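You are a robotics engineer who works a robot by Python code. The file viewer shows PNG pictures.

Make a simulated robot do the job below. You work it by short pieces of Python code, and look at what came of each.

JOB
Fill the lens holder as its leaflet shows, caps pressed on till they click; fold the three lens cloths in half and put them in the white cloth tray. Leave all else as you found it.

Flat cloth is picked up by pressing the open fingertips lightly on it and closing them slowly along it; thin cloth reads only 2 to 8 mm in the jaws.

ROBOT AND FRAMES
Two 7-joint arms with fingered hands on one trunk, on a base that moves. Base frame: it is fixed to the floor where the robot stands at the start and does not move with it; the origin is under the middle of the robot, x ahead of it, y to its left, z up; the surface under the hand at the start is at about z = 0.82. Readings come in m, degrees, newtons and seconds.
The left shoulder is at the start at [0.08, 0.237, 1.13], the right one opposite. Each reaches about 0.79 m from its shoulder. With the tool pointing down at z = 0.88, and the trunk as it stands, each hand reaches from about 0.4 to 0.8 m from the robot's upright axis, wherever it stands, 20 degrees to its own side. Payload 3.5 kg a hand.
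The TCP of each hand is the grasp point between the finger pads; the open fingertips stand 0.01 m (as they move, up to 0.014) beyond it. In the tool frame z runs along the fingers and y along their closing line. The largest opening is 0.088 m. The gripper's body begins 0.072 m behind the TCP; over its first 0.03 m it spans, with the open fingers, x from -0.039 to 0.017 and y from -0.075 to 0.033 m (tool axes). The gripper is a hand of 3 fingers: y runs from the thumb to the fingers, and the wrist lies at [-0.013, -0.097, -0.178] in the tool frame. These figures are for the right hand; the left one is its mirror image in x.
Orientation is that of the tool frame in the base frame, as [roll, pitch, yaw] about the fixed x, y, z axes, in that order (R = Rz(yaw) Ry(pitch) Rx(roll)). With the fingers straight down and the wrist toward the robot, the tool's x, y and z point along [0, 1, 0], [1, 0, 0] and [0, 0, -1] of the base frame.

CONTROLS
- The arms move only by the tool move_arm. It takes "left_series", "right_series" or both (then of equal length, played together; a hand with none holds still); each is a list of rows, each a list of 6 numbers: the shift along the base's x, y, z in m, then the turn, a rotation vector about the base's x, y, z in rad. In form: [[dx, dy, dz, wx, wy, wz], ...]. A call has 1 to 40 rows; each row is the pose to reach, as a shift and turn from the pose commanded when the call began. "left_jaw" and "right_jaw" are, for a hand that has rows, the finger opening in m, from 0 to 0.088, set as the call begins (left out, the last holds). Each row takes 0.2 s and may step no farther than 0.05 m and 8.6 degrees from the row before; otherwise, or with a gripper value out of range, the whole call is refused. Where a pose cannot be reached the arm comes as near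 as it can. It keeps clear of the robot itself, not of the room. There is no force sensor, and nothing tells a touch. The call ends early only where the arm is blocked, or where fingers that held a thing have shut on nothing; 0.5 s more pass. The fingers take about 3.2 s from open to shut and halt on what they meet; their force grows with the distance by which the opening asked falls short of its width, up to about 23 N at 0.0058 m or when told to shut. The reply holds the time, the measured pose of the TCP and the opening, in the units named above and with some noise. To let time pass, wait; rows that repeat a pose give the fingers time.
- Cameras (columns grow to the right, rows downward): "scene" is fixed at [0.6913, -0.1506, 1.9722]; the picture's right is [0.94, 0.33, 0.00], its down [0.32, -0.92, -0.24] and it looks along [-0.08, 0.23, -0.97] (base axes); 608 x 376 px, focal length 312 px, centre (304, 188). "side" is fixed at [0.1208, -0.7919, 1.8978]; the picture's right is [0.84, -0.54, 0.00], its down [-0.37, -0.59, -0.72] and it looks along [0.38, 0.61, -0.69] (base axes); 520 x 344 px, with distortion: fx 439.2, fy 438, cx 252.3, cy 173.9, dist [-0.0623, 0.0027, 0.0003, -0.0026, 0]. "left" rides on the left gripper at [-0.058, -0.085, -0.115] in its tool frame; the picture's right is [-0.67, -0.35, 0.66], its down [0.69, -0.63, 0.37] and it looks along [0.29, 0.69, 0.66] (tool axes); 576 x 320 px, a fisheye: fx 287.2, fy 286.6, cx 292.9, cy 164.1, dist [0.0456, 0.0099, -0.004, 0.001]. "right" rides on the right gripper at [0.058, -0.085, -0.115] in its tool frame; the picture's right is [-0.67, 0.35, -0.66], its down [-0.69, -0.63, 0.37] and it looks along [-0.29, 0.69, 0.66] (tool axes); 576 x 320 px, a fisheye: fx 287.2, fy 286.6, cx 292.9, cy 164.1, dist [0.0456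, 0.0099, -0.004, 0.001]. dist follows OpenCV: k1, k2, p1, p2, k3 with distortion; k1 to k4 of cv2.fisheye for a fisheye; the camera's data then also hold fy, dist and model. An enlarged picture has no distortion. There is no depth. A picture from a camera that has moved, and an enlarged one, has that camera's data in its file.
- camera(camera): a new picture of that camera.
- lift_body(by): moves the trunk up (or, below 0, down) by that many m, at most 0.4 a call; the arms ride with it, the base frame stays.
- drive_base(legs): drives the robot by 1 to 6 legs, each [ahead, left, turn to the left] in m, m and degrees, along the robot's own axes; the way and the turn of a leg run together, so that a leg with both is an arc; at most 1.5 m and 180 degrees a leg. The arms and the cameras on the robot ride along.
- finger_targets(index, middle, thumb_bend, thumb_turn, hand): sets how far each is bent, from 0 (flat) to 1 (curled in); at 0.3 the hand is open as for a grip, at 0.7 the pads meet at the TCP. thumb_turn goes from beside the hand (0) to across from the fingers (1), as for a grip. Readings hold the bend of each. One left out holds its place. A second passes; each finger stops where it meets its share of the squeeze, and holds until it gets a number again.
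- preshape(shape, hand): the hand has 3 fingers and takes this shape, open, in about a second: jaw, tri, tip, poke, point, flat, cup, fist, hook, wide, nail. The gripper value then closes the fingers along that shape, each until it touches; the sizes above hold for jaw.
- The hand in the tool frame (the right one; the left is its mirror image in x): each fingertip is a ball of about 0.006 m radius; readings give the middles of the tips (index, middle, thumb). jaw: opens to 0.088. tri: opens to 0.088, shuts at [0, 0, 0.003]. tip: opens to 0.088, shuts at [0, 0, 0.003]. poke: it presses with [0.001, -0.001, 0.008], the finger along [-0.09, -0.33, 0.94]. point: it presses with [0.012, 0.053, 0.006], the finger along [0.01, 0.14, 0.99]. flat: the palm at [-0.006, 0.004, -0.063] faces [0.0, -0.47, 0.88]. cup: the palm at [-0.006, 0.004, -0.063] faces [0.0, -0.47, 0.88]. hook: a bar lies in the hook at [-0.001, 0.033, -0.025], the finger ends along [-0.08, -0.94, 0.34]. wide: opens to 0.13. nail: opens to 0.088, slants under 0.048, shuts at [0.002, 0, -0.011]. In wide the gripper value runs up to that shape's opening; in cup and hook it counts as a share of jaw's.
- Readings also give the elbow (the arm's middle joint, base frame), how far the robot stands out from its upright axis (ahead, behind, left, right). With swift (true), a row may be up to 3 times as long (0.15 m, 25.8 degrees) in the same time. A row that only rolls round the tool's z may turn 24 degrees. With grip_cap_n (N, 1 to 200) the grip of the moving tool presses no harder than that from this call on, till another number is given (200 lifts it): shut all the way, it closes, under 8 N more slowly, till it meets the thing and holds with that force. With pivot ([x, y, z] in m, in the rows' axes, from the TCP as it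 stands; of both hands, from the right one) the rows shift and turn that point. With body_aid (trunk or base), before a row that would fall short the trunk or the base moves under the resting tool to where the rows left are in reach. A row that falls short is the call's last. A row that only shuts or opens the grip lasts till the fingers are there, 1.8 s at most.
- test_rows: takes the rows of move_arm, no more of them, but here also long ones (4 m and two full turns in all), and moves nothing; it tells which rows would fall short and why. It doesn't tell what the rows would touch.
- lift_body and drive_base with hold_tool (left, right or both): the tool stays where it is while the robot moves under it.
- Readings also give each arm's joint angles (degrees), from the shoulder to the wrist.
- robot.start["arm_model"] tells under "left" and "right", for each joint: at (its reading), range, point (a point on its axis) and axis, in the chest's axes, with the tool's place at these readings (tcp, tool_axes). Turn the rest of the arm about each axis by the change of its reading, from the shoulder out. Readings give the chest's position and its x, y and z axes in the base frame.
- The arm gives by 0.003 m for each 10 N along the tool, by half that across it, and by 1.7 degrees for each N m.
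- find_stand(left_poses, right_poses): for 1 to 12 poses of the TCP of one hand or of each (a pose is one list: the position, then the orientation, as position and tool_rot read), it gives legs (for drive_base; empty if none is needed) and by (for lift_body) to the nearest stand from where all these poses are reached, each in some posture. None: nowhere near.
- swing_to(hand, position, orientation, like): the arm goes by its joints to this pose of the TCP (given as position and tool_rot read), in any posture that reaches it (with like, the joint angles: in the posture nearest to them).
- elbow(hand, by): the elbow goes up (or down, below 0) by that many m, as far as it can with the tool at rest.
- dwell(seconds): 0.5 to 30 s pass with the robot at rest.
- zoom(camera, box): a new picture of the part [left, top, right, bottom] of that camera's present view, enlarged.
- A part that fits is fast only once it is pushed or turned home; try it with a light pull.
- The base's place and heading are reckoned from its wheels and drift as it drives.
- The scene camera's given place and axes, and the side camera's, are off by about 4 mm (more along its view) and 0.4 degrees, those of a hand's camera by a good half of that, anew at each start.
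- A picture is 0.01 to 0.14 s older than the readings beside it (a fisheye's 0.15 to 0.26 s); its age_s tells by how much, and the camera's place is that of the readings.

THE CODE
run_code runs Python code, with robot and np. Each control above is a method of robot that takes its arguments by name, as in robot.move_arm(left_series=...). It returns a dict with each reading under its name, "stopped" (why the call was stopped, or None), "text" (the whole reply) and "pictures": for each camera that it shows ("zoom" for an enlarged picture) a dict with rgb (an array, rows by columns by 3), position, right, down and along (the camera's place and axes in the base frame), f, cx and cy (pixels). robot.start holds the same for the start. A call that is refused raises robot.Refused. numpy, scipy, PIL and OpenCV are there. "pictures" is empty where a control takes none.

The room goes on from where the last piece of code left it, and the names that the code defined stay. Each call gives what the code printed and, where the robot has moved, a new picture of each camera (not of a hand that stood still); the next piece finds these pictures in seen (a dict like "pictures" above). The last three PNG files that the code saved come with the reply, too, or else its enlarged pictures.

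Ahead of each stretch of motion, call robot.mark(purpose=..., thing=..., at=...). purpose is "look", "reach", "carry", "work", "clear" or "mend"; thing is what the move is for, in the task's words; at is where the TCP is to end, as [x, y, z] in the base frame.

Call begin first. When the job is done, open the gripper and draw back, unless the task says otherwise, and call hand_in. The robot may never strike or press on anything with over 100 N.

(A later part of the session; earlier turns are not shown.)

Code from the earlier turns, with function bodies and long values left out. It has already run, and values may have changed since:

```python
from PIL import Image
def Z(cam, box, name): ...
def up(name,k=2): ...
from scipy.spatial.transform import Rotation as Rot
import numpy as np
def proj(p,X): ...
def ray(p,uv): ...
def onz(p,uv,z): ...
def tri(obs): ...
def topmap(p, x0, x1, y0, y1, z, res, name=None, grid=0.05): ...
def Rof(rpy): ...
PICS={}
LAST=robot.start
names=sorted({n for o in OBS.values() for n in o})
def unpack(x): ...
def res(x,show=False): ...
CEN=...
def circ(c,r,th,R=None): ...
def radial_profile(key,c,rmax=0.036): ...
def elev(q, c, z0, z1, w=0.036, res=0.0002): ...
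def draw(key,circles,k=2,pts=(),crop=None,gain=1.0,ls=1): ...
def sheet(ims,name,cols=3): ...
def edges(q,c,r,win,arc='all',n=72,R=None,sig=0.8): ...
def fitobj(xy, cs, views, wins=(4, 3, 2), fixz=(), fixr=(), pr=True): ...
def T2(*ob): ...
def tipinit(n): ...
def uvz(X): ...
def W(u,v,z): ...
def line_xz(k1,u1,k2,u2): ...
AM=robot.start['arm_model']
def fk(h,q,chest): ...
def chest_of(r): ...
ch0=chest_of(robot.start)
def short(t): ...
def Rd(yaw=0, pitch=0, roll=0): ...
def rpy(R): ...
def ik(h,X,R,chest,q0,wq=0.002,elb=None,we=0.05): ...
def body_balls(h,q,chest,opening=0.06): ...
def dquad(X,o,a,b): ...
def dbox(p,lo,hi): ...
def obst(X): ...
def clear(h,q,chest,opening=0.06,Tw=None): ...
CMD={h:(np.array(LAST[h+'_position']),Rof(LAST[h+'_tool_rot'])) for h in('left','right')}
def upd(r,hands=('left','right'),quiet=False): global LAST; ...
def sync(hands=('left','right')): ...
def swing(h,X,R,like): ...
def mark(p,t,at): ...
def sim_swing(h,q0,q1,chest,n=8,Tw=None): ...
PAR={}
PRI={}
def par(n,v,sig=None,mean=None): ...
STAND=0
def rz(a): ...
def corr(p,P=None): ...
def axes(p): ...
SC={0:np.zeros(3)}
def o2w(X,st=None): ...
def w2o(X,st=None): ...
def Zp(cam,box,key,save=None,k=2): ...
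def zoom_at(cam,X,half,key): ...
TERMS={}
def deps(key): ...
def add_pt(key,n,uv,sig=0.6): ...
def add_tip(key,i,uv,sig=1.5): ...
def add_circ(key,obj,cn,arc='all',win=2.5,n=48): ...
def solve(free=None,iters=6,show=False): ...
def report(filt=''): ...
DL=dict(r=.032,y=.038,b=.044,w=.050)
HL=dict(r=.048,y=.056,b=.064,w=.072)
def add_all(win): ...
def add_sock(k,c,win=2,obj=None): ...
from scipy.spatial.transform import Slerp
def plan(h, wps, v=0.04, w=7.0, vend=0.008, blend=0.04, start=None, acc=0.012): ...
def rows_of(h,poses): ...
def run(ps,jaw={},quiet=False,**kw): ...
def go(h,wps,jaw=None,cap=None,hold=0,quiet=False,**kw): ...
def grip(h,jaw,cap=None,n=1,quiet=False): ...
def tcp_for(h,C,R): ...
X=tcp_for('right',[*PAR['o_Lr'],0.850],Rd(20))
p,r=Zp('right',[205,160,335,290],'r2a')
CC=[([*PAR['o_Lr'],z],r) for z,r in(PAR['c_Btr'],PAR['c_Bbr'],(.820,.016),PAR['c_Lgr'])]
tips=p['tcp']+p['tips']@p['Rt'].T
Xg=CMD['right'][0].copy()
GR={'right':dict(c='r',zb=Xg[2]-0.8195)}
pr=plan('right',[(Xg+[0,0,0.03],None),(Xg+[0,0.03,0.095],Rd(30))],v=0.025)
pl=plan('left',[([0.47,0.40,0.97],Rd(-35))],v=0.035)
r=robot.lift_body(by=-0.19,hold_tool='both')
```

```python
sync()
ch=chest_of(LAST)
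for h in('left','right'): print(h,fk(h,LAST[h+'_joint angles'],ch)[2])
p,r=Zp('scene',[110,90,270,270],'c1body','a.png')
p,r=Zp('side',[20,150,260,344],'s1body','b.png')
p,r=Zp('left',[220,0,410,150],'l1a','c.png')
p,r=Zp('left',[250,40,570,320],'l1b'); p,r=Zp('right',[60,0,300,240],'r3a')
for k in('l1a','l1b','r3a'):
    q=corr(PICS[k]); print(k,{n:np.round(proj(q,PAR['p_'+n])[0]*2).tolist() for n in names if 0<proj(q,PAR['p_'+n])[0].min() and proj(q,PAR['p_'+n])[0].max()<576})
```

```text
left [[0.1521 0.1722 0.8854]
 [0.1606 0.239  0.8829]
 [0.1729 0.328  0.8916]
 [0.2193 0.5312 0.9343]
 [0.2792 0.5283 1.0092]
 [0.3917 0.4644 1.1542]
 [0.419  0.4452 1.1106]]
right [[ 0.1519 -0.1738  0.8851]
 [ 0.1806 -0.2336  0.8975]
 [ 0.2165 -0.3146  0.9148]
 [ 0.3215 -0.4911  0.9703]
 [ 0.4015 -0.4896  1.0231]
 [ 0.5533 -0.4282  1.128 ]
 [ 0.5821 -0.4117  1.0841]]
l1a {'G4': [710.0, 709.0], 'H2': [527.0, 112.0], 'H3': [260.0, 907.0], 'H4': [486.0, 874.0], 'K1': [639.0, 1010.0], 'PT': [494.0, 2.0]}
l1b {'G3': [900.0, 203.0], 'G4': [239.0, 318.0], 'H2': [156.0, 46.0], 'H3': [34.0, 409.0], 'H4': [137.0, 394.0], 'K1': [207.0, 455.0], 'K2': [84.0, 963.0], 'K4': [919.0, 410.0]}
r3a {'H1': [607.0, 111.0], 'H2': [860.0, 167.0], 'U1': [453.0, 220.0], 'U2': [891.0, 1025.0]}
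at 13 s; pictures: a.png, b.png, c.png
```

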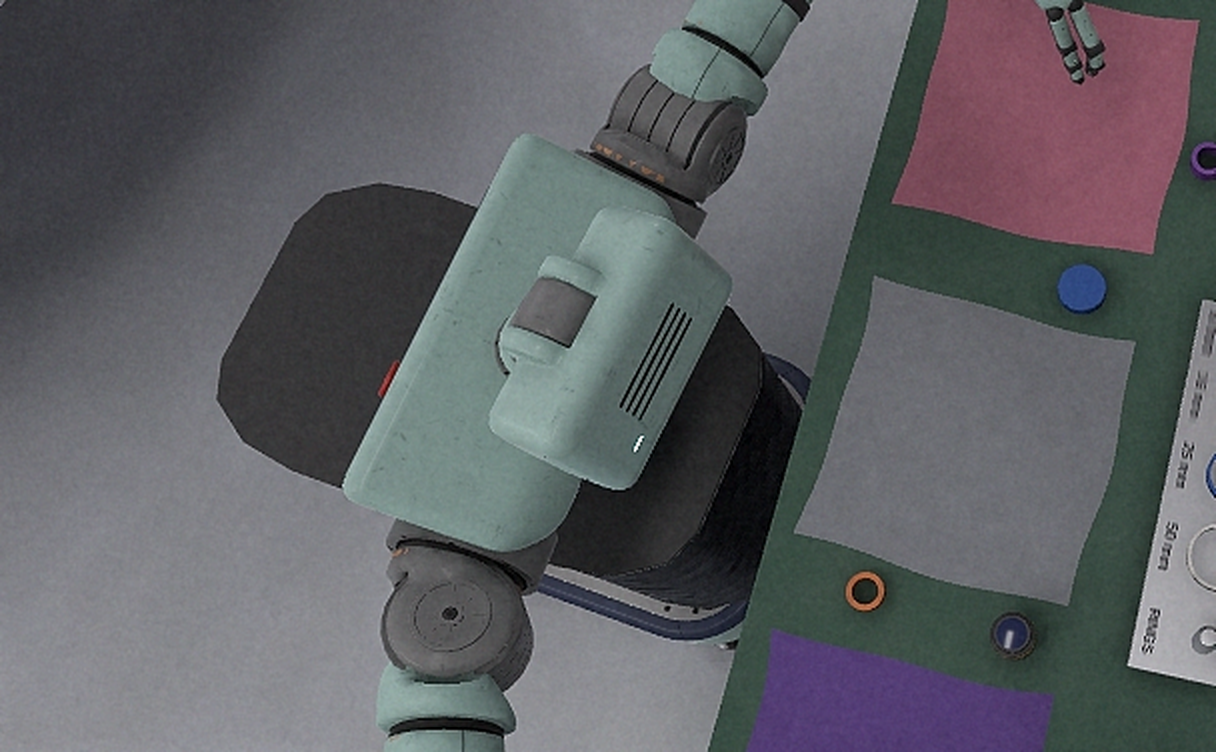

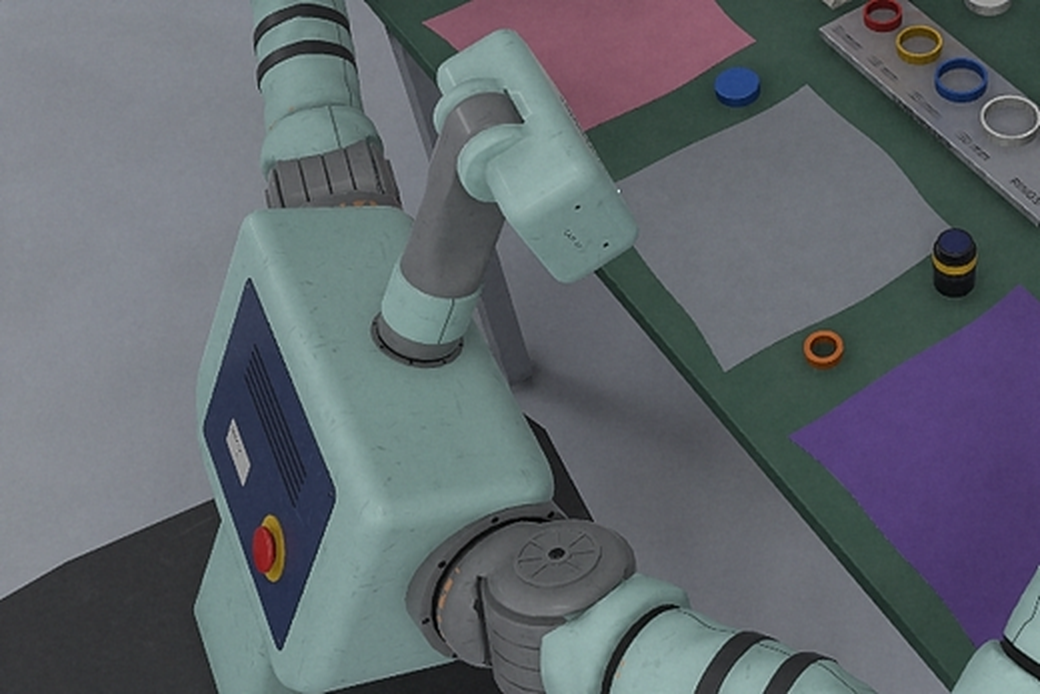

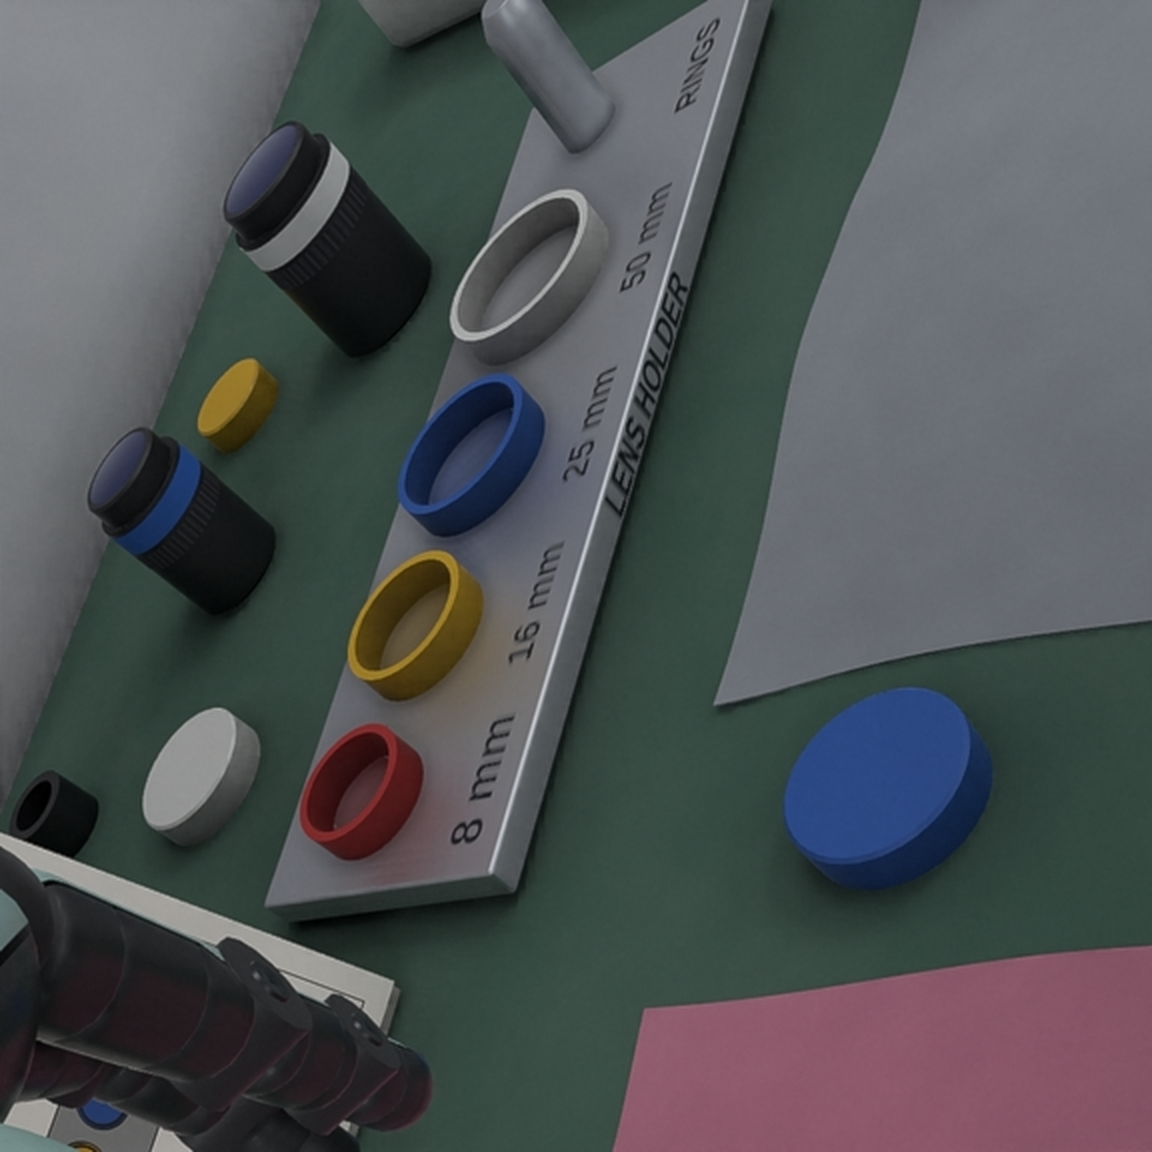

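```python
for n,uv in dict(G4=(715,706),H3=(266,906),H4=(493,874),K1=(644,1009)).items(): add_pt('l1a',n,np.array(uv)/2)
solve(iters=4)
for it in range(2):
    for c in 'rybw': add_sock('l1a',c,2.5)
    for c in 'ybw': add_circ('l1a','C'+c,'Ct'+c,win=2.5)
    for c in 'bw':
        for cn in('Bt','Bb'): add_circ('l1a','L'+c,cn+c,(-65,65),win=2.5)
    sd=solve(iters=4)
for k in PAR:
    if k[:3] in('o_S','cam','zc','zh','pos'): print(k,PAR[k],np.round(sd[k]*1000,1))
def chest_model(lift,base):
    p=np.radians(9.74-102.4*lift); Ry=Rot.from_rotvec([0,p,0]).as_matrix(); Rb=rz(np.radians(base[2]))
    c=np.array([-0.0254,0.0039,0.828+lift])+Ry@[0,0,0.3024]
    return np.array([base[0],base[1],0])+Rb@c,Rb@Ry
print(chest_model(-0.19,LAST['robot x, y, heading'])[0],LAST['chest position'])
def leg_to(X,hd):
    b=LAST['robot x, y, heading']; th=np.radians(hd-b[2]); d=rz(-np.radians(b[2])-th/2)@np.array([X[0]-b[0],X[1]-b[1],0])/np.sinc(th/2/np.pi)
    return [float(d[0]),float(d[1]),float(np.degrees(th))]
def new_stand():
    global STAND
    prev=STAND; STAND=max(SC)+1; b=LAST['robot x, y, heading']; SC[STAND]=np.array([b[0],b[1],0.])
    d=o2w(SC[STAND],prev)-SC[STAND]; a=PAR['stand_%d'%prev][2] if prev else 0
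    par('stand_%d'%STAND,[d[0],d[1],a],[0.03,0.03,0.05])
def drive(legs,**kw):
    r=robot.drive_base(legs=legs,**kw); upd(r,quiet=True); sync(); upd(r); new_stand(); return r
mark('carry','red lens',[*PAR['o_Sr'],0.863])
r=robot.lift_body(by=0.06,hold_tool='both'); upd(r); print(chest_model(-0.13,LAST['robot x, y, heading'])[0],r['chest axes'])
lg=leg_to(W(0.16,-0.07,0),7.05); print(lg)
r=drive([lg]); print(r['text'][:300])
```

```text
cam_scene [ 0.0054  0.0072 -0.0022  0.006   0.0072  0.0018] [1.9 1.4 1.4 1.2 1.7 1.2]
cam_side [ 0.0047 -0.0041  0.0011 -0.0002  0.0036  0.0038] [1.7 1.3 1.6 0.7 0.9 1.2]
cam_left [-0.0016 -0.0021 -0.0034 -0.0011 -0.0063 -0.0017] [0.6 0.9 0.6 1.2 1.1 1.5]
cam_right [-0.0038  0.0034  0.0033 -0.0017 -0.004   0.0002] [0.5 0.9 0.6 1.4 1.3 1.6]
zc [0.8208] [0.4]
zh [0.8326] [0.4]
pose_right0 [ 0.0004 -0.0004  0.0001 -0.0008 -0.0006  0.0003] [0.3 0.3 0.3 1.1 1.1 1.1]
pose_left0 [-0.0004 -0.      0.0003 -0.0008 -0.0001 -0.0002] [0.3 0.4 0.3 1.  0.9 0.9]
pose_right1 [-0.0004  0.0004 -0.0004  0.0004  0.0008 -0.    ] [0.4 0.3 0.3 1.1 1.1 1.2]
o_Sr [0.724  0.2404] [0.8 0.5]
o_Sy [0.7318 0.1805] [0.8 0.5]
o_Sb [0.74   0.1151] [0.8 0.4]
o_Sw [0.7517 0.0407] [0.8 0.4]
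pose_left12.8 [ 0.0004 -0.     -0.0001  0.0002 -0.0003  0.0008] [0.3 0.4 0.3 0.9 0.9 0.9]
[0.1203 0.0003 0.902 ] [0.1203, 0.0001, 0.9021]
left t 14.3 pos [0.4693 0.3985 0.9714] off mm [ 1.1 -0.3 -1.9] deg [0.5 0.4 0. ] open 0.0878 elbow [0.188, 0.536, 0.965] q [  25.   88.   39.  107.  143. -114.   32.]
right t 14.3 pos [ 0.6361 -0.3681  0.9447] off mm [ 1.1 -0.1 -1.8] deg [-0.   0.2  0. ] open 0.0234 elbow [0.294, -0.493, 1.024] q [ 90.  88. -44.  83. 128. -88.  16.]
chest [0.0861, 0.0001, 0.9765] [-0.0018, -0.0038, 0.1]
[0.0912 0.0003 0.9763] [[0.9271, -0.0001, -0.3749], [0.0, 1.0, -0.0001], [0.3749, 0.0001, 0.9271]]
[0.16608397511148254, -0.05652749435483667, 6.95]
left t 16.4 pos [0.5852 0.4079 0.9723] off mm [0. 0. 0.] deg [0. 0. 0.] open 0.0878 elbow [0.29, 0.51, 0.964] q [  25.   88.   39.  107.  143. -114.   32.]
right t 16.4 pos [ 0.8451 -0.3321  0.9455] off mm [0. 0. 0.] deg [0. 0. 0.] open 0.0234 elbow [0.521, -0.499, 1.024] q [ 90.  88. -44.  83. 128. -88.  16.]
chest [0.2548, -0.0346, 0.9759] [0.1687, -0.0433, 7.1]
time: 16.4
left_position: [0.5852, 0.4079, 0.9723]
left_tool_rot: [-179.8, -0.1, 62.1]
left_opening: 0.0878
left_shape: jaw
left_bend: [0.3, 0.3, 0.3, 0.97]
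left_fingertips: [[-0.0047, 0.049, 0.0021], [0.0096, 0.05, 0.0033], [-0.0004, -0.0489, 0.0015]]
left_joint angles: [25.2, 88.3, 39.0, 106.9, 14
at 16 s; pictures: scene, right, left, side
```

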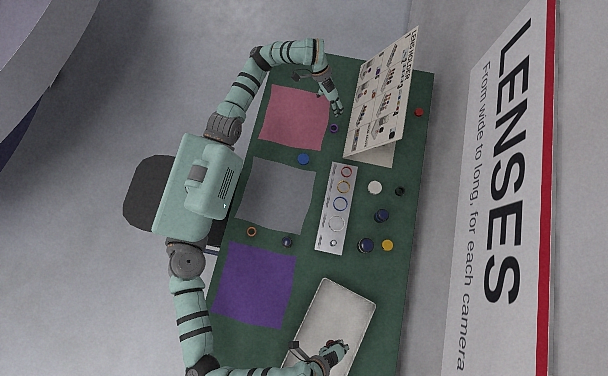

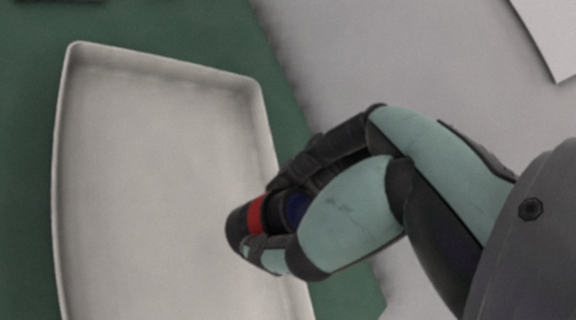

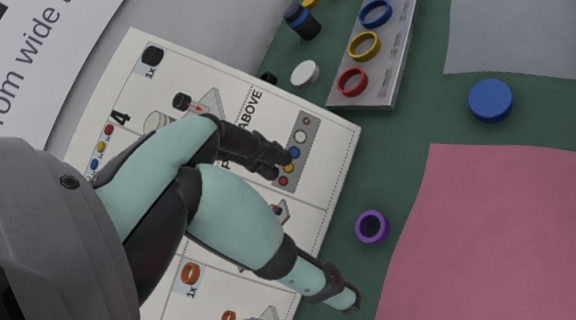

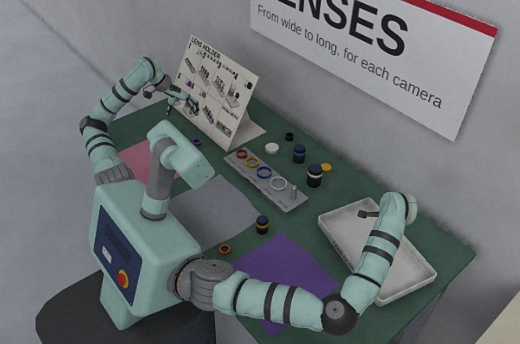

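```python
Zp('left',[280,0,480,160],'l2a'); Zp('left',[330,50,560,280],'l2b'); Zp('right',[205,160,335,290],'r4a'); Zp('right',[0,0,280,200],'r4b')
def circs(objs):
    o=[]
    for n in objs:
        c=n[1]; cn={'S':['So','Si'],'L':['Bt','Bb','Lg'],'C':['Ct'],'R':['Ro','Ri']}[n[0]]
        o+=[([*PAR['o_'+n],PAR['c_'+k+c][0]],PAR['c_'+k+c][1]) for k in cn]
    return o
ALL=['Sr','Sy','Sb','Sw','Lb','Lw','Ly','Cw','Cy','Cb','Rk','Rp','Ro']
def inview(k):
    q=corr(PICS[k]); H,W_=q['rgb'].shape[:2]; o={}
    for n in names:
        u=proj(q,PAR['p_'+n])[0]
        if (PAR['p_'+n]-q['position'])@q['along']>0 and 0<u[0]<W_ and 0<u[1]<H: o[n]=np.round(u*2).tolist()
    return o
def show(k,name,objs=ALL,gain=1.5,extra=[]):
    Image.fromarray(draw(k,circs(objs)+extra,pts=[PAR['p_'+n] for n in inview(k)],gain=gain)).save(name); print(k,inview(k))
show('l2a','a.png');show('l2b','b.png');show('r4a','c.png',[],2.0)
```

```text
l2a {'G4': [821.0, 606.0], 'H3': [212.0, 793.0], 'H4': [518.0, 782.0], 'K1': [727.0, 959.0]}
l2b {'G4': [432.0, 234.0], 'H4': [209.0, 364.0], 'K1': [363.0, 494.0]}
r4a {}
at 16 s; pictures: a.png, b.png, c.png
```

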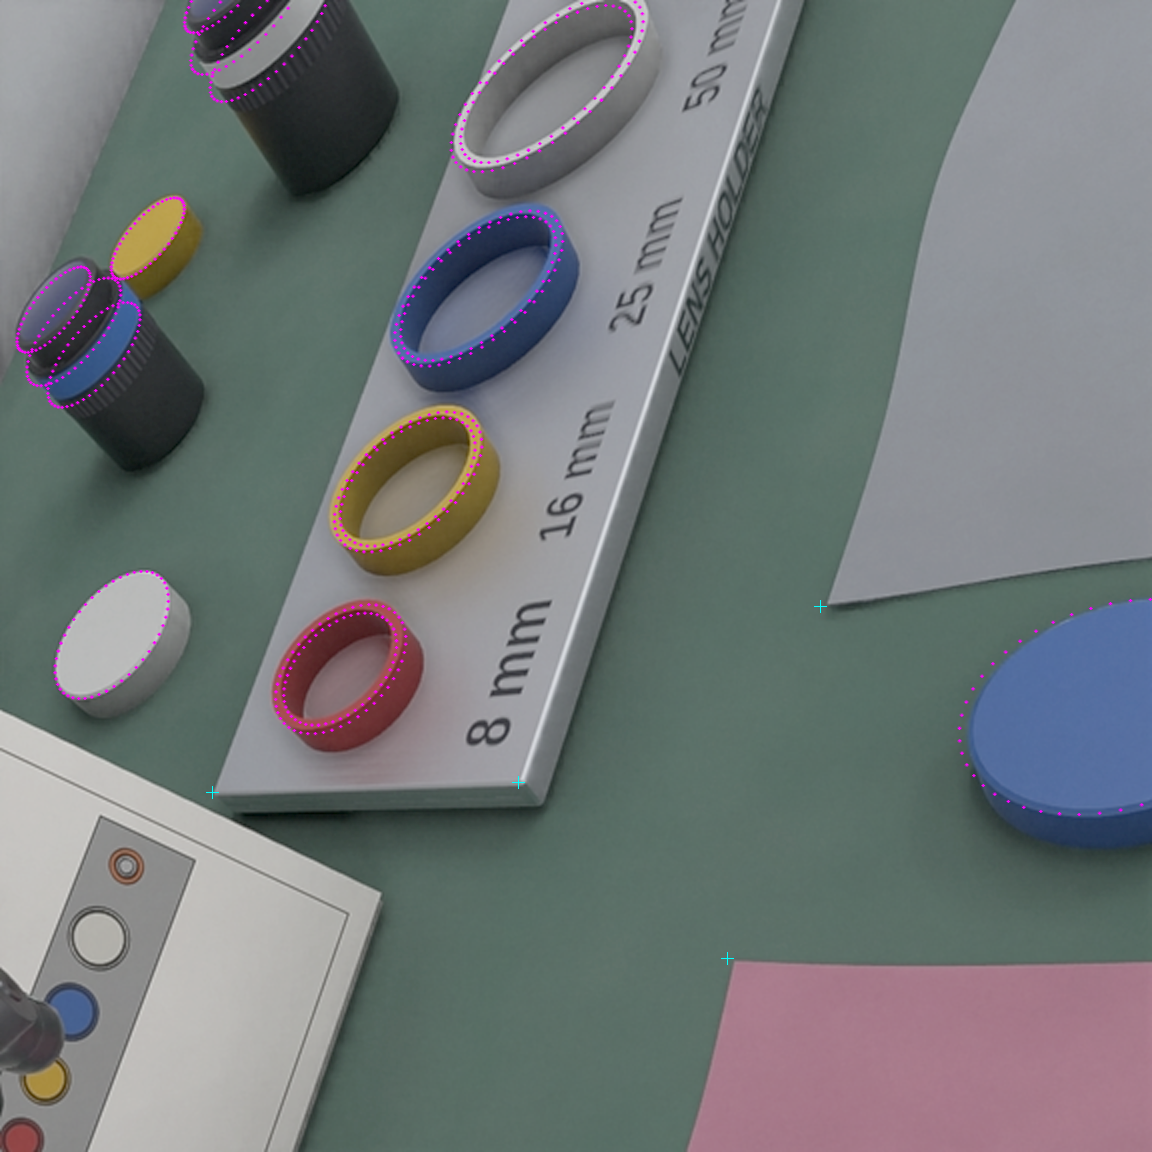

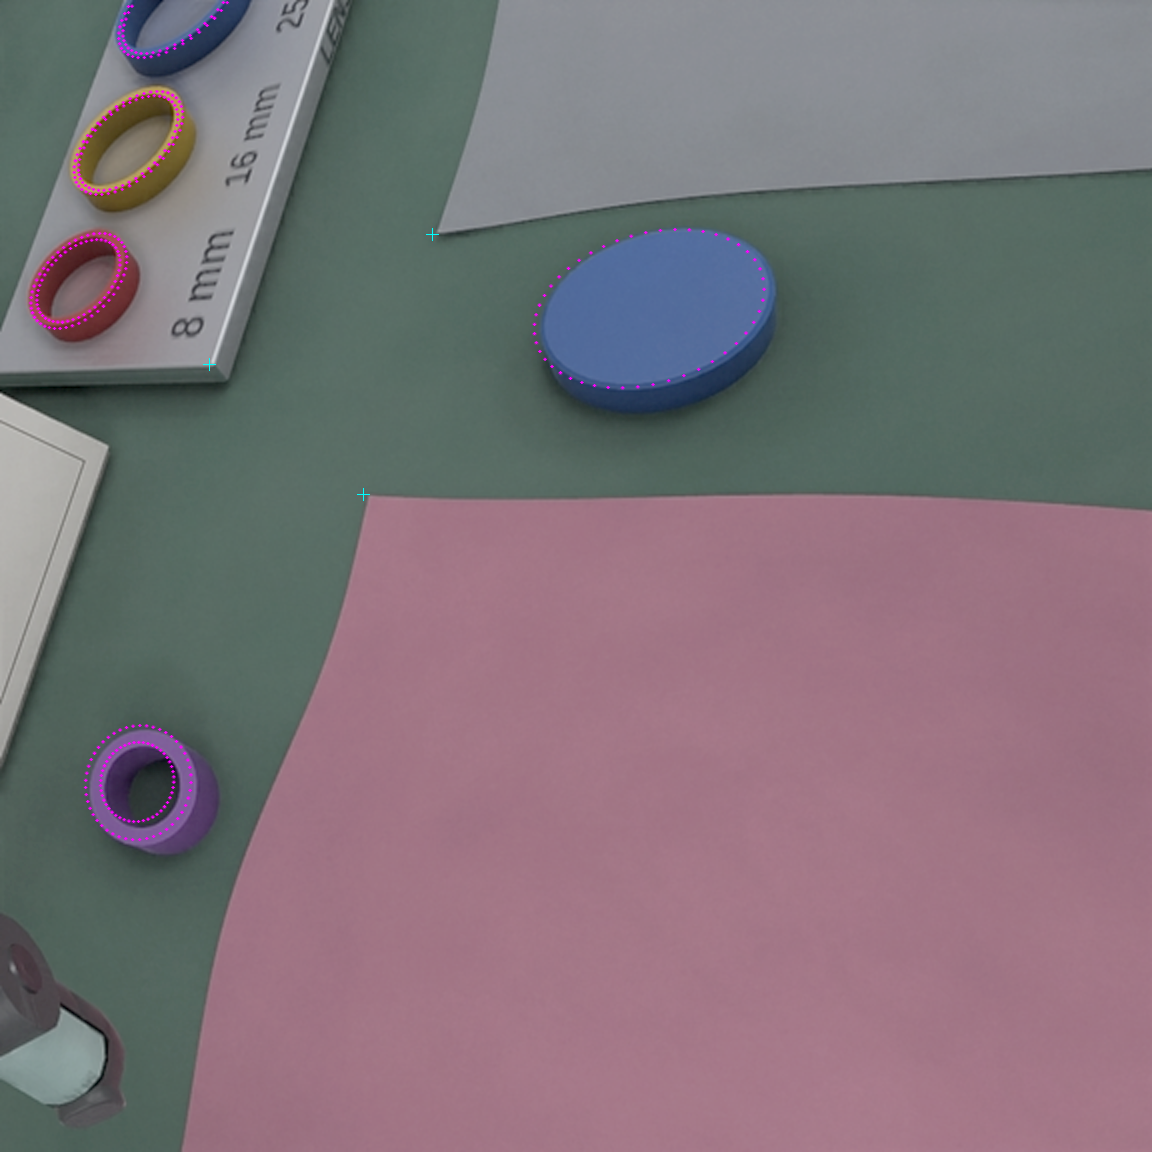

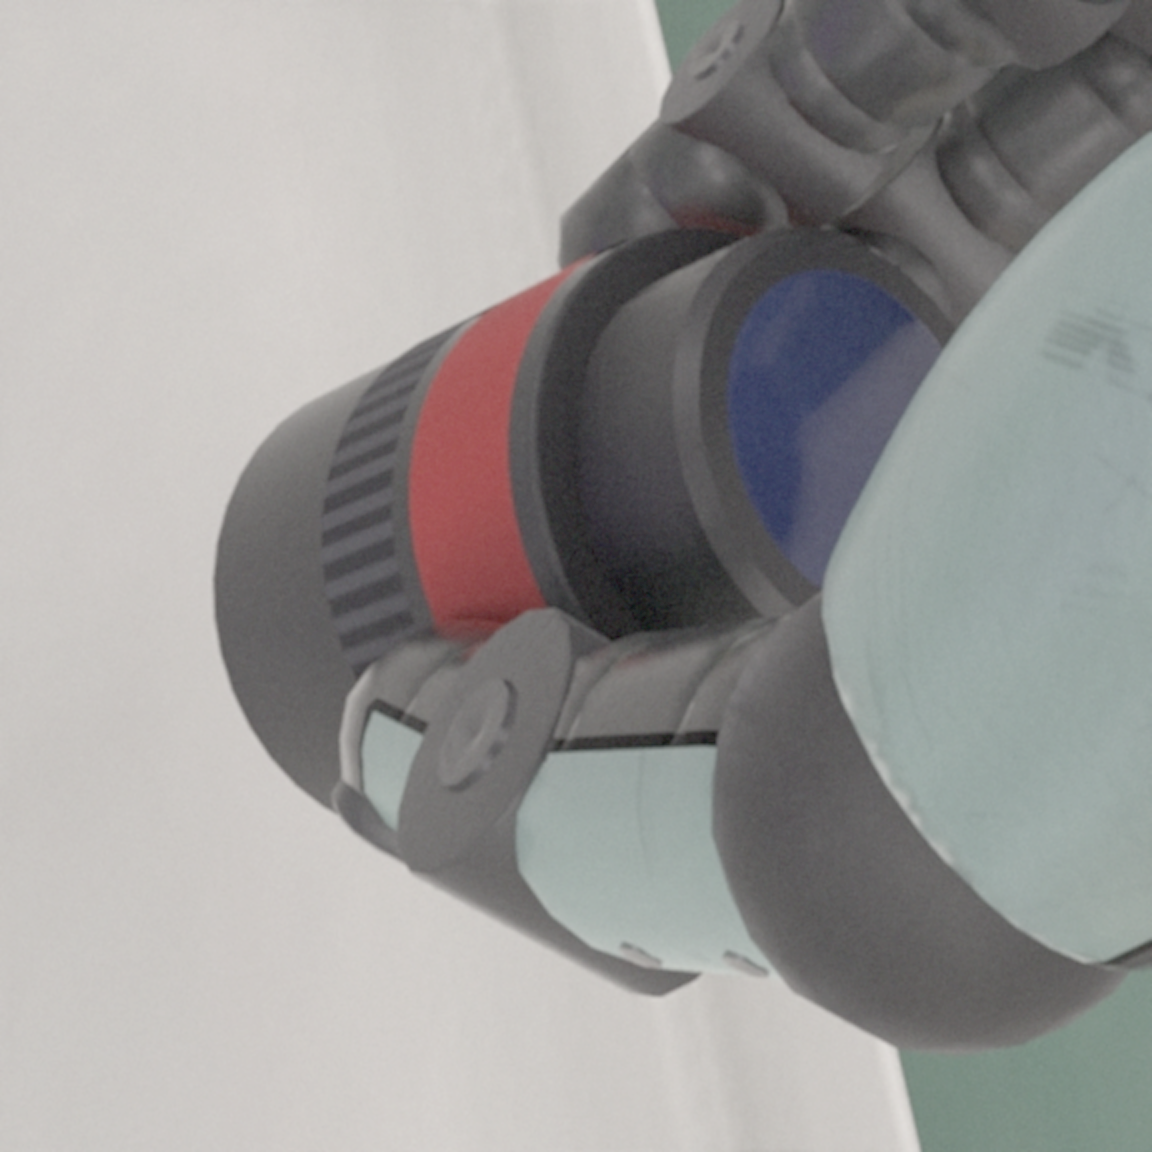

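```python
ZT=0.8197
for k in list(TERMS):
    if k[0]=='circ' and k[3][:2]=='Lg': del TERMS[k]
for i,c in enumerate('rybw'):
    HL[c]=0.0462+0.008*i
    for cn,v,s in(('Lg',[ZT+HL[c],DL[c]/2-.006],[.001,.0001]),('Bt',[ZT+HL[c]-.012,DL[c]/2+.0003],[.001,.0001]),('Bb',[ZT+HL[c]-.023,DL[c]/2+.0003],[.001,.0001])):
        PAR['c_'+cn+c][:]=v; PRI['c_'+cn+c]=(np.array(v),np.array(s))
for n,uv in dict(G4=(828,603),H3=(216,794),H4=(525,782),K1=(735,962)).items(): add_pt('l2a',n,np.array(uv)/2,0.8)
for n,uv in dict(G4=(438,232),H4=(216,365),K1=(369,496)).items(): add_pt('l2b',n,np.array(uv)/2)
solve(free=['stand_1'],iters=4)
for it in range(2):
    for c in 'rybw': add_sock('l2a',c,2.5)
    for c in 'yw': add_circ('l2a','C'+c,'Ct'+c,win=2.5)
    add_circ('l2b','Cb','Ctb',(95,265),win=2.5); add_circ('l2b','Rp','Rip',win=2.5); add_circ('l2b','Rp','Rop',(95,265),win=2.5)
    for k,c in(('l2a','b'),('l2a','w'),('eLw','w'),('eLb','b'),('eLy','y'),('r1a','r'),('eLr','r'),('l0a','w'),('l0a','b'),('l1a','w'),('l1a','b'),('l0b','y'),('r0a','y')):
        for cn in('Bt','Bb'): add_circ(k,'L'+c,cn+c,(-70,70),win=4 if k[0]=='e' or k=='r1a' else 3)
    for k,c in(('eLw','w'),('eLb','b'),('eLy','y'),('r1a','r'),('eLr_c','r'),('c0a','w'),('c0a','b'),('c0d','y'),('s1a','w'),('s1a','b')): add_circ(k,'L'+c,'Lg'+c,win=2.5)
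    sd=solve(iters=4)
for k in PAR:
    if k[:3] in('o_S','cam','zc','zh','sta','c_L','c_B','o_L','c_S'): print(k,PAR[k],np.round(sd[k]*1000,1))
def model(n):
    # circles (height over the bottom, radius, arc) of a part
    c=n[1]
    if n[0]=='L': return [(0.001,DL[c]/2,(-85,85)),(HL[c]-.023,DL[c]/2+.0003,(-80,80)),(HL[c]-.012,DL[c]/2+.0003,(-80,80)),(HL[c],DL[c]/2-.006,'all')]
    if n[0]=='C': return [(0.0,DL[c]/2+.0004,(-85,85)),(0.0112,DL[c]/2+.0004,(95,265))]
    if n[0]=='R': h=dict(k=.02,p=.015,o=.01)[c]; return [(0.0,.0165,(-85,85)),(h,.0165,(95,265)),(h,.0115,'all')]
def fitpose(n,keys,B0,R0=np.eye(3),sz=0.0005,st=2.0,wins=(14,8,4,3),mod=None,sxy=0.01,name=None,gain=2.0,k=2,x0=None):
    # B0: bottom centre (world); returns bottom centre and axis
    mod=mod or model(n); Q=[corr(PICS[a]) for a in keys]; x=np.zeros(5) if x0 is None else np.array(x0,float)
    def pose(x): return np.array(B0)+x[:3],Rot.from_rotvec([x[3],x[4],0]).as_matrix()@R0
    for w in wins:
        B,R=pose(x); E=[]
        for q in Q:
            mmpx=np.linalg.norm(B-q['position'])/q['f']*1000; ww=max(2,w*0.13/mmpx)
            for z,r,arc in mod: E.append((q,z,r,max(mmpx*.7,0.15)/mmpx)+edges(q,B+R[:,2]*z,r,ww,arc,n=72,R=R))
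        def f(x):
            B,R=pose(x); o=[((proj(q,circ(B+R[:,2]*z,r,th,R))-uv)*nn).sum(1)/s for q,z,r,s,th,uv,nn in E if len(th)]
            return np.concatenate(o)
        for it in range(8):
            r=f(x); J=np.array([(f(x+1e-6*e)-r)/1e-6 for e in np.eye(5)]).T; sc=max(1.0,w/5) ; wt=0.15/(1+(r/sc)**2)
            Pw=1/np.array([sxy,sxy,sz,np.radians(st),np.radians(st)])**2; H=J.T@(J*wt[:,None])+np.diag(Pw); x=x-np.linalg.solve(H,J.T@(wt*r)+Pw*x)
    B,R=pose(x); r=f(x)
    print(n,'bottom',B,'shift mm',np.round(x[:3]*1000,2),'tilt',np.round(np.degrees(x[3:]),1),'inl %d/%d'%((abs(r)<1.5).sum(),len(r)),'sd',np.round(np.sqrt(np.diag(np.linalg.inv(H)))*1000,2))
    if name: sheet([draw(a,[(B+R[:,2]*z,r_,R) for z,r_,_ in mod],k=k,gain=gain) for a in keys],name,len(keys))
    return B,R
def toolw(h,p=None):
    X=np.array(LAST[h+'_position']); R=Rof(LAST[h+'_tool_rot']); a=PAR['stand_%d'%STAND][2] if STAND else 0
    return o2w(X),rz(a)@R
def inhand(h,n,key,zb,xy=(-0.003,-0.001),**kw):
    X,R=toolw(h); m=1 if h=='right' else -1
    B,Ro=fitpose(n,key if isinstance(key,list) else [key],X+R@np.array([m*xy[0],xy[1],zb]),**kw)
    b=R.T@(B-X); a=R.T@Ro[:,2]; print('in tool',b*1000,a); GR[h]=dict(n=n,b=b,a=a); return b,a
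inhand('right','Lr','r4a',0.0303,xy=(-0.004,-0.0015),name='a.png')
```

```text
cam_scene [ 0.0053  0.0085 -0.005   0.005   0.0072  0.0012] [1.9 1.3 1.3 1.1 1.6 1.2]
cam_side [ 0.0036  0.     -0.0025 -0.0008  0.0027  0.002 ] [1.6 1.3 1.5 0.7 0.9 1.2]
cam_left [-0.0018 -0.001  -0.0021 -0.0004 -0.0065 -0.0013] [0.6 0.9 0.5 1.  1.  1.5]
cam_right [-0.0033  0.0042  0.0041 -0.0009 -0.0042  0.0007] [0.5 0.8 0.5 1.4 1.3 1.6]
zc [0.8205] [0.4]
zh [0.832] [0.3]
o_Sr [0.724  0.2397] [0.8 0.5]
c_Sor [0.8439 0.0201] [0.2 0.1]
c_Sir [0.8438 0.0174] [0.3 0.1]
o_Lr [ 0.6363 -0.398 ] [0.9 0.5]
c_Btr [0.8541 0.0162] [0.4 0.1]
c_Bbr [0.844  0.0163] [0.4 0.1]
c_Lgr [0.8664 0.0101] [0.4 0. ]
o_Sy [0.7317 0.1799] [0.8 0.4]
c_Soy [0.8439 0.0226] [0.2 0.1]
c_Siy [0.8439 0.0206] [0.3 0.1]
o_Ly [ 0.6066 -0.0822] [0.8 0.4]
c_Bty [0.8626 0.0193] [0.3 0.1]
c_Bby [0.8507 0.0193] [0.3 0.1]
c_Lgy [0.8734 0.0132] [0.3 0.1]
o_Sb [0.7399 0.1147] [0.8 0.4]
c_Sob [0.8439 0.0255] [0.2 0.1]
c_Sib [0.8439 0.0236] [0.3 0.1]
o_Lb [0.8951 0.1184] [0.8 0.5]
c_Btb [0.8704 0.0223] [0.3 0.1]
c_Bbb [0.8601 0.0224] [0.3 0.1]
c_Lgb [0.8817 0.0163] [0.3 0.1]
o_Sw [0.7515 0.0405] [0.8 0.4]
c_Sow [0.8439 0.0292] [0.2 0.1]
c_Siw [0.8439 0.0261] [0.3 0.1]
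o_Lw [ 0.8702 -0.003 ] [0.8 0.5]
c_Btw [0.8784 0.0254] [0.3 0.1]
c_Bbw [0.8678 0.0254] [0.3 0.1]
c_Lgw [0.8897 0.0193] [0.3 0.1]
stand_1 [ 0.0024 -0.0004 -0.0008] [0.9 0.8 1.6]
Lr bottom [ 0.8485 -0.3356  0.9154] shift mm [0.01 1.54 0.24] tilt [-0.4  1.4] inl 88/106 sd [0.23 0.13 0.39 3.43 4.17]
in tool [-2.7737 -0.5648 30.0628] [-0.0089  0.0215 -0.9997]
at 16 s; pictures: a.png
```

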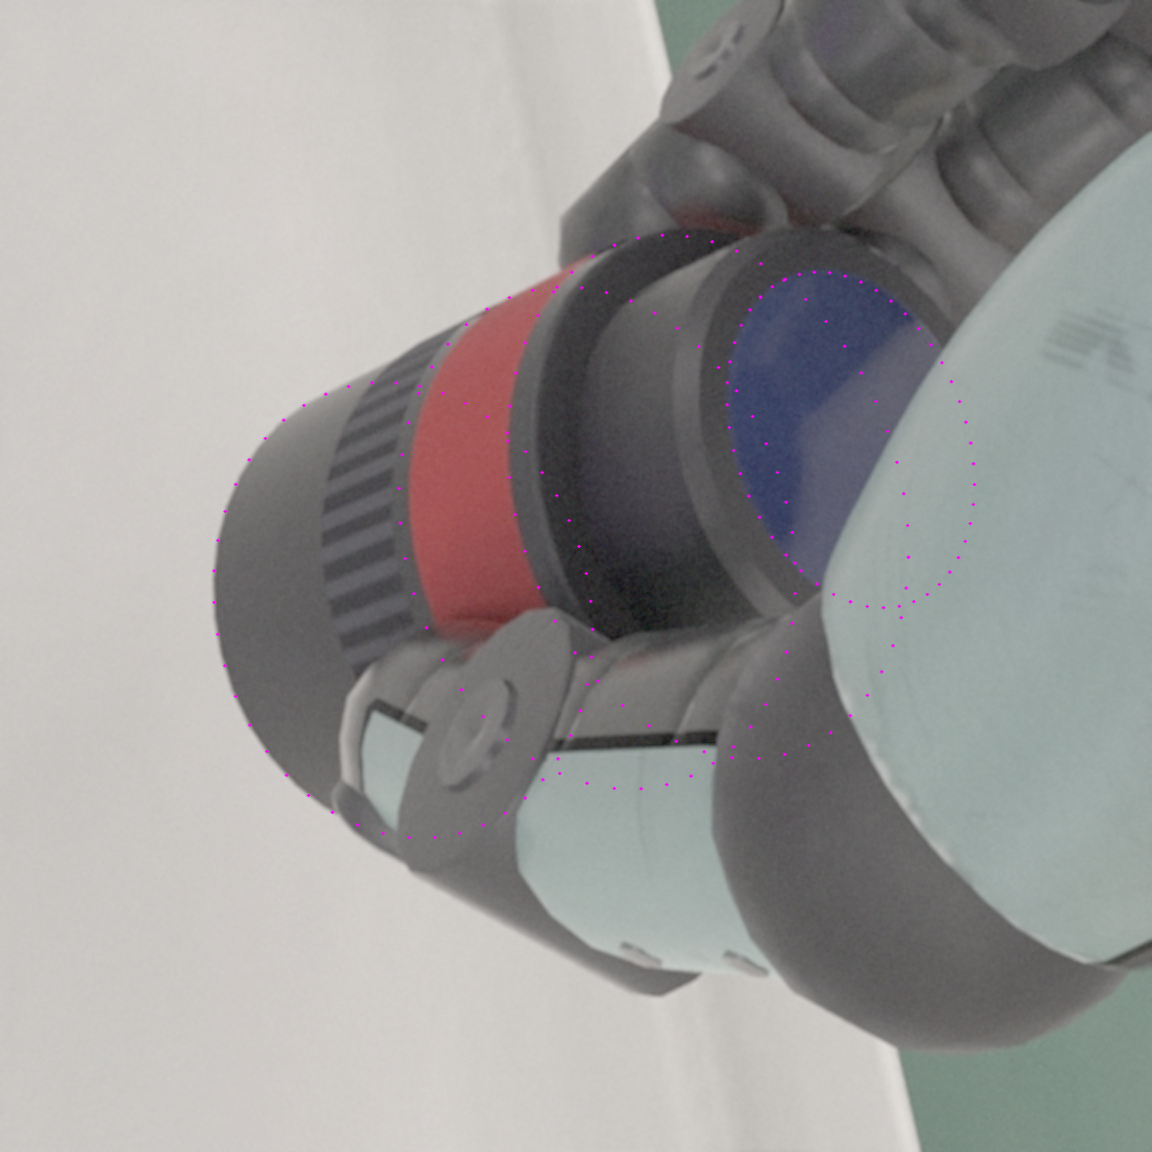

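```python
def simrows(h,poses,q0,chest,X0=None,sub=2):
    q=np.array(q0,float); x,R,P,A=fk(h,q,chest); off=(np.array(X0)-x) if X0 is not None else 0; out=[]; rg=np.array(AM[h]['range'])
    for X,Rt in poses:
        for _ in range(6):
            x,R,P,A=fk(h,q,chest); J=np.vstack([np.cross(A,x-P).T,A.T]); e=np.r_[X-off-x,Rot.from_matrix(Rt@R.T).as_rotvec()]
            q=np.clip(q+0.6*np.degrees(J.T@np.linalg.solve(J@J.T+1e-5*np.eye(6),e)),rg[:,0],rg[:,1])
        out.append(q.copy())
    return out
o=simrows('left',pl,[70.5,62.2,-41.6,141.0,106.2,-130.1,129.4],ch0,robot.start['left_position']); print(np.round(o[-1]),fk('left',o[-1],ch0)[2][3],' real: [22 63 17 107 115 -108 18] [0.152 0.504 0.999]')
STUFF={'Ly':(*PAR['o_Ly'],.019,.874),'Lb':(*PAR['o_Lb'],.022,.882),'Lw':(*PAR['o_Lw'],.025,.890),'post':(*PAR['p_PT'][:2],.0105,.886)}
def check(h,poses,opening=0.06,q0=None,every=None,skip=()):
    ch=chest_of(LAST); qs=simrows(h,poses,q0 if q0 is not None else LAST[h+'_joint angles'],ch,LAST[h+'_position'] if q0 is None else None); best={}
    for i,q in enumerate(qs):
        b=clear(h,q,ch,opening,o2w)
        for c,r,n in body_balls(h,q,ch,opening):
            c=o2w(c)
            for k,(x,y,rr,zt) in STUFF.items():
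                if k in skip: continue
                d=np.hypot(max(0,np.hypot(c[0]-x,c[1]-y)-rr),max(0,c[2]-zt))-r
                if k not in b or d<b[k][0]: b[k]=(round(float(d),3),n)
        for k in b:
            if k not in best or b[k][0]<best[k][0]: best[k]=(*b[k],i)
    x,R,P,A=fk(h,qs[-1],ch); print(h,len(poses),'rows; end q',np.round(qs[-1]),'elbow',P[3],best)
    t=robot.test_rows(**{h+'_series':rows_of(h,poses)})['text']; print('  ',short(t)); return qs
def place_pose(h,Bw,yaw,level=True):
    # tool pose that puts the held part's bottom centre at Bw (world), its axis upright
    R=Rd(yaw); g=GR[h]
    if level:
        a=R@g['a']; ax=np.cross(a,[0,0,1.]); R=Rot.from_rotvec(ax/max(np.linalg.norm(ax),1e-9)*np.arcsin(np.linalg.norm(ax))).as_matrix()@R
    return w2o(Bw)-R@g['b'],R
Xh,Rh=place_pose('right',[*PAR['o_Sr'],0.850],55)
wp=[(Xh+[0,-0.03,0.065],Rh),(Xh+[0,0,0.025],Rh),(Xh,Rh)]
pp=plan('right',wp,vend=0.005); qs=check('right',pp,0.03)
for q in qs: print(fk('right',q,chest_of(LAST))[2][3],end=' ')
```

```text
[  23.   62.   17.  106.  115. -109.   19.] [0.1543 0.502  0.9973]  real: [22 63 17 107 115 -108 18] [0.152 0.504 0.999]
right 19 rows; end q [119.  12. -65.  64.  93. -79.  55.] elbow [ 0.614  -0.1262  1.011 ] {'wall': (0.212, 'finger', 0), 'table': (0.107, 'palm', 18), 'leaflet': (0.02, 'finger', 18), 'Ly': (0.09, 'upper', 18), 'Lb': (0.119, 'finger', 10), 'Lw': (0.073, 'finger', 8), 'post': (0.053, 'thumb', 8)}
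   every row is in reach
[ 0.525  -0.4967  1.0242] [ 0.531  -0.492   1.0239] [ 0.5415 -0.4832  1.0235] [ 0.5547 -0.4709  1.0232] [ 0.5694 -0.4551  1.0234] [ 0.5846 -0.4358  1.0244] [ 0.5994 -0.4131  1.0261] [ 0.6129 -0.3873  1.0284] [ 0.6243 -0.3587  1.0312] [ 0.6329 -0.3278  1.0342] [ 0.6384 -0.2951  1.0372] [ 0.6401 -0.2608  1.0399] [ 0.6379 -0.2255  1.0423] [ 0.6313 -0.1892  1.0443] [ 0.6214 -0.1557  1.0436] [ 0.615  -0.1356  1.0342] [ 0.612  -0.1255  1.0241] [ 0.613  -0.1254  1.0157] [ 0.614  -0.1262  1.011 ]
at 16 s; pictures: scene, side
```

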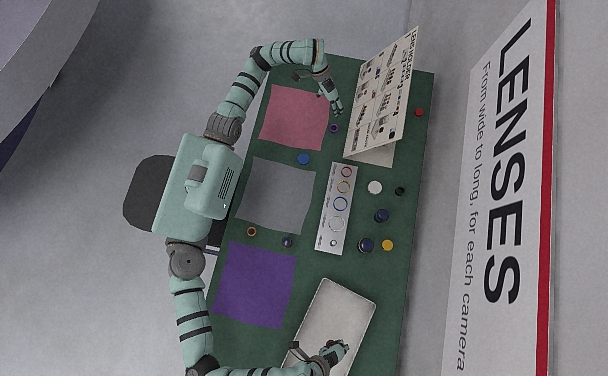

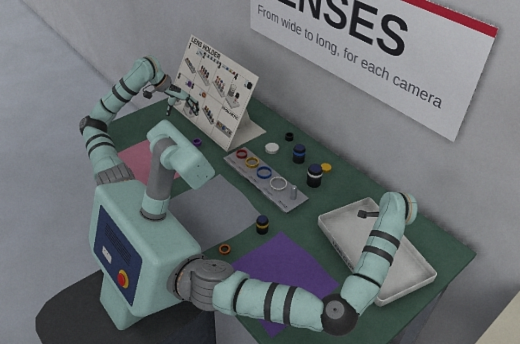

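```python
Xh,Rh=place_pose('right',[*PAR['o_Sr'],0.850],37)
pp=plan('right',[(Xh+[0,-0.03,0.065],Rh),(Xh+[0,0,0.025],Rh),(Xh,Rh)],vend=0.005); qs=check('right',pp,0.05)
mark('carry','red lens',Xh-[0,0,0.018])
run({'right':pp})
def align_view(h,tgt,half=0.04,cams=None):
    X,R=toolw(h); B=X+R@GR[h]['b']; ks=[]
    for cam in cams or [h,'left' if h=='right' else 'right','side']:
        k='%s_%s'%(cam,LAST['time'])
        if zoom_at(cam,B+[0,0,0.008],half,k) is not None: ks.append(k)
    a=R@GR[h]['a']; Ro=Rot.align_vectors([a],[[0,0,1.]])[0].as_matrix()
    CC=[(B+a*z,r,Ro) for z,r,_ in model(GR[h]['n'])]+tgt
    print('predicted bottom',B); return ks,B,Ro,CC
ks,B,Ro,CC=align_view('right',circs(['Sr']))
for k,n in zip(ks,'abc'): Image.fromarray(draw(k,CC,gain=1.6)).save(n+'.png')
```

```text
right 19 rows; end q [123.  10. -70.  64.  90. -86.  79.] elbow [ 0.6039 -0.1108  1.0266] {'wall': (0.209, 'finger', 0), 'table': (0.107, 'palm', 18), 'leaflet': (0.022, 'finger', 18), 'Ly': (0.103, 'upper', 18), 'Lb': (0.111, 'finger', 10), 'Lw': (0.066, 'finger', 8), 'post': (0.053, 'thumb', 8)}
   every row is in reach
right t 21.2 pos [0.7205 0.2428 0.8796] off mm [ 1.  -0.1 -0.4] deg [-0.  0.  0.] open 0.0231 elbow [0.605, -0.112, 1.024] q [123.  10. -69.  64.  90. -87.  79.]
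chest [0.2551, -0.0325, 0.9758] [0.1686, -0.0433, 7.1]
predicted bottom [0.725  0.2396 0.8496]
at 21 s; pictures: scene, right, side, a.png, b.png, c.png
```

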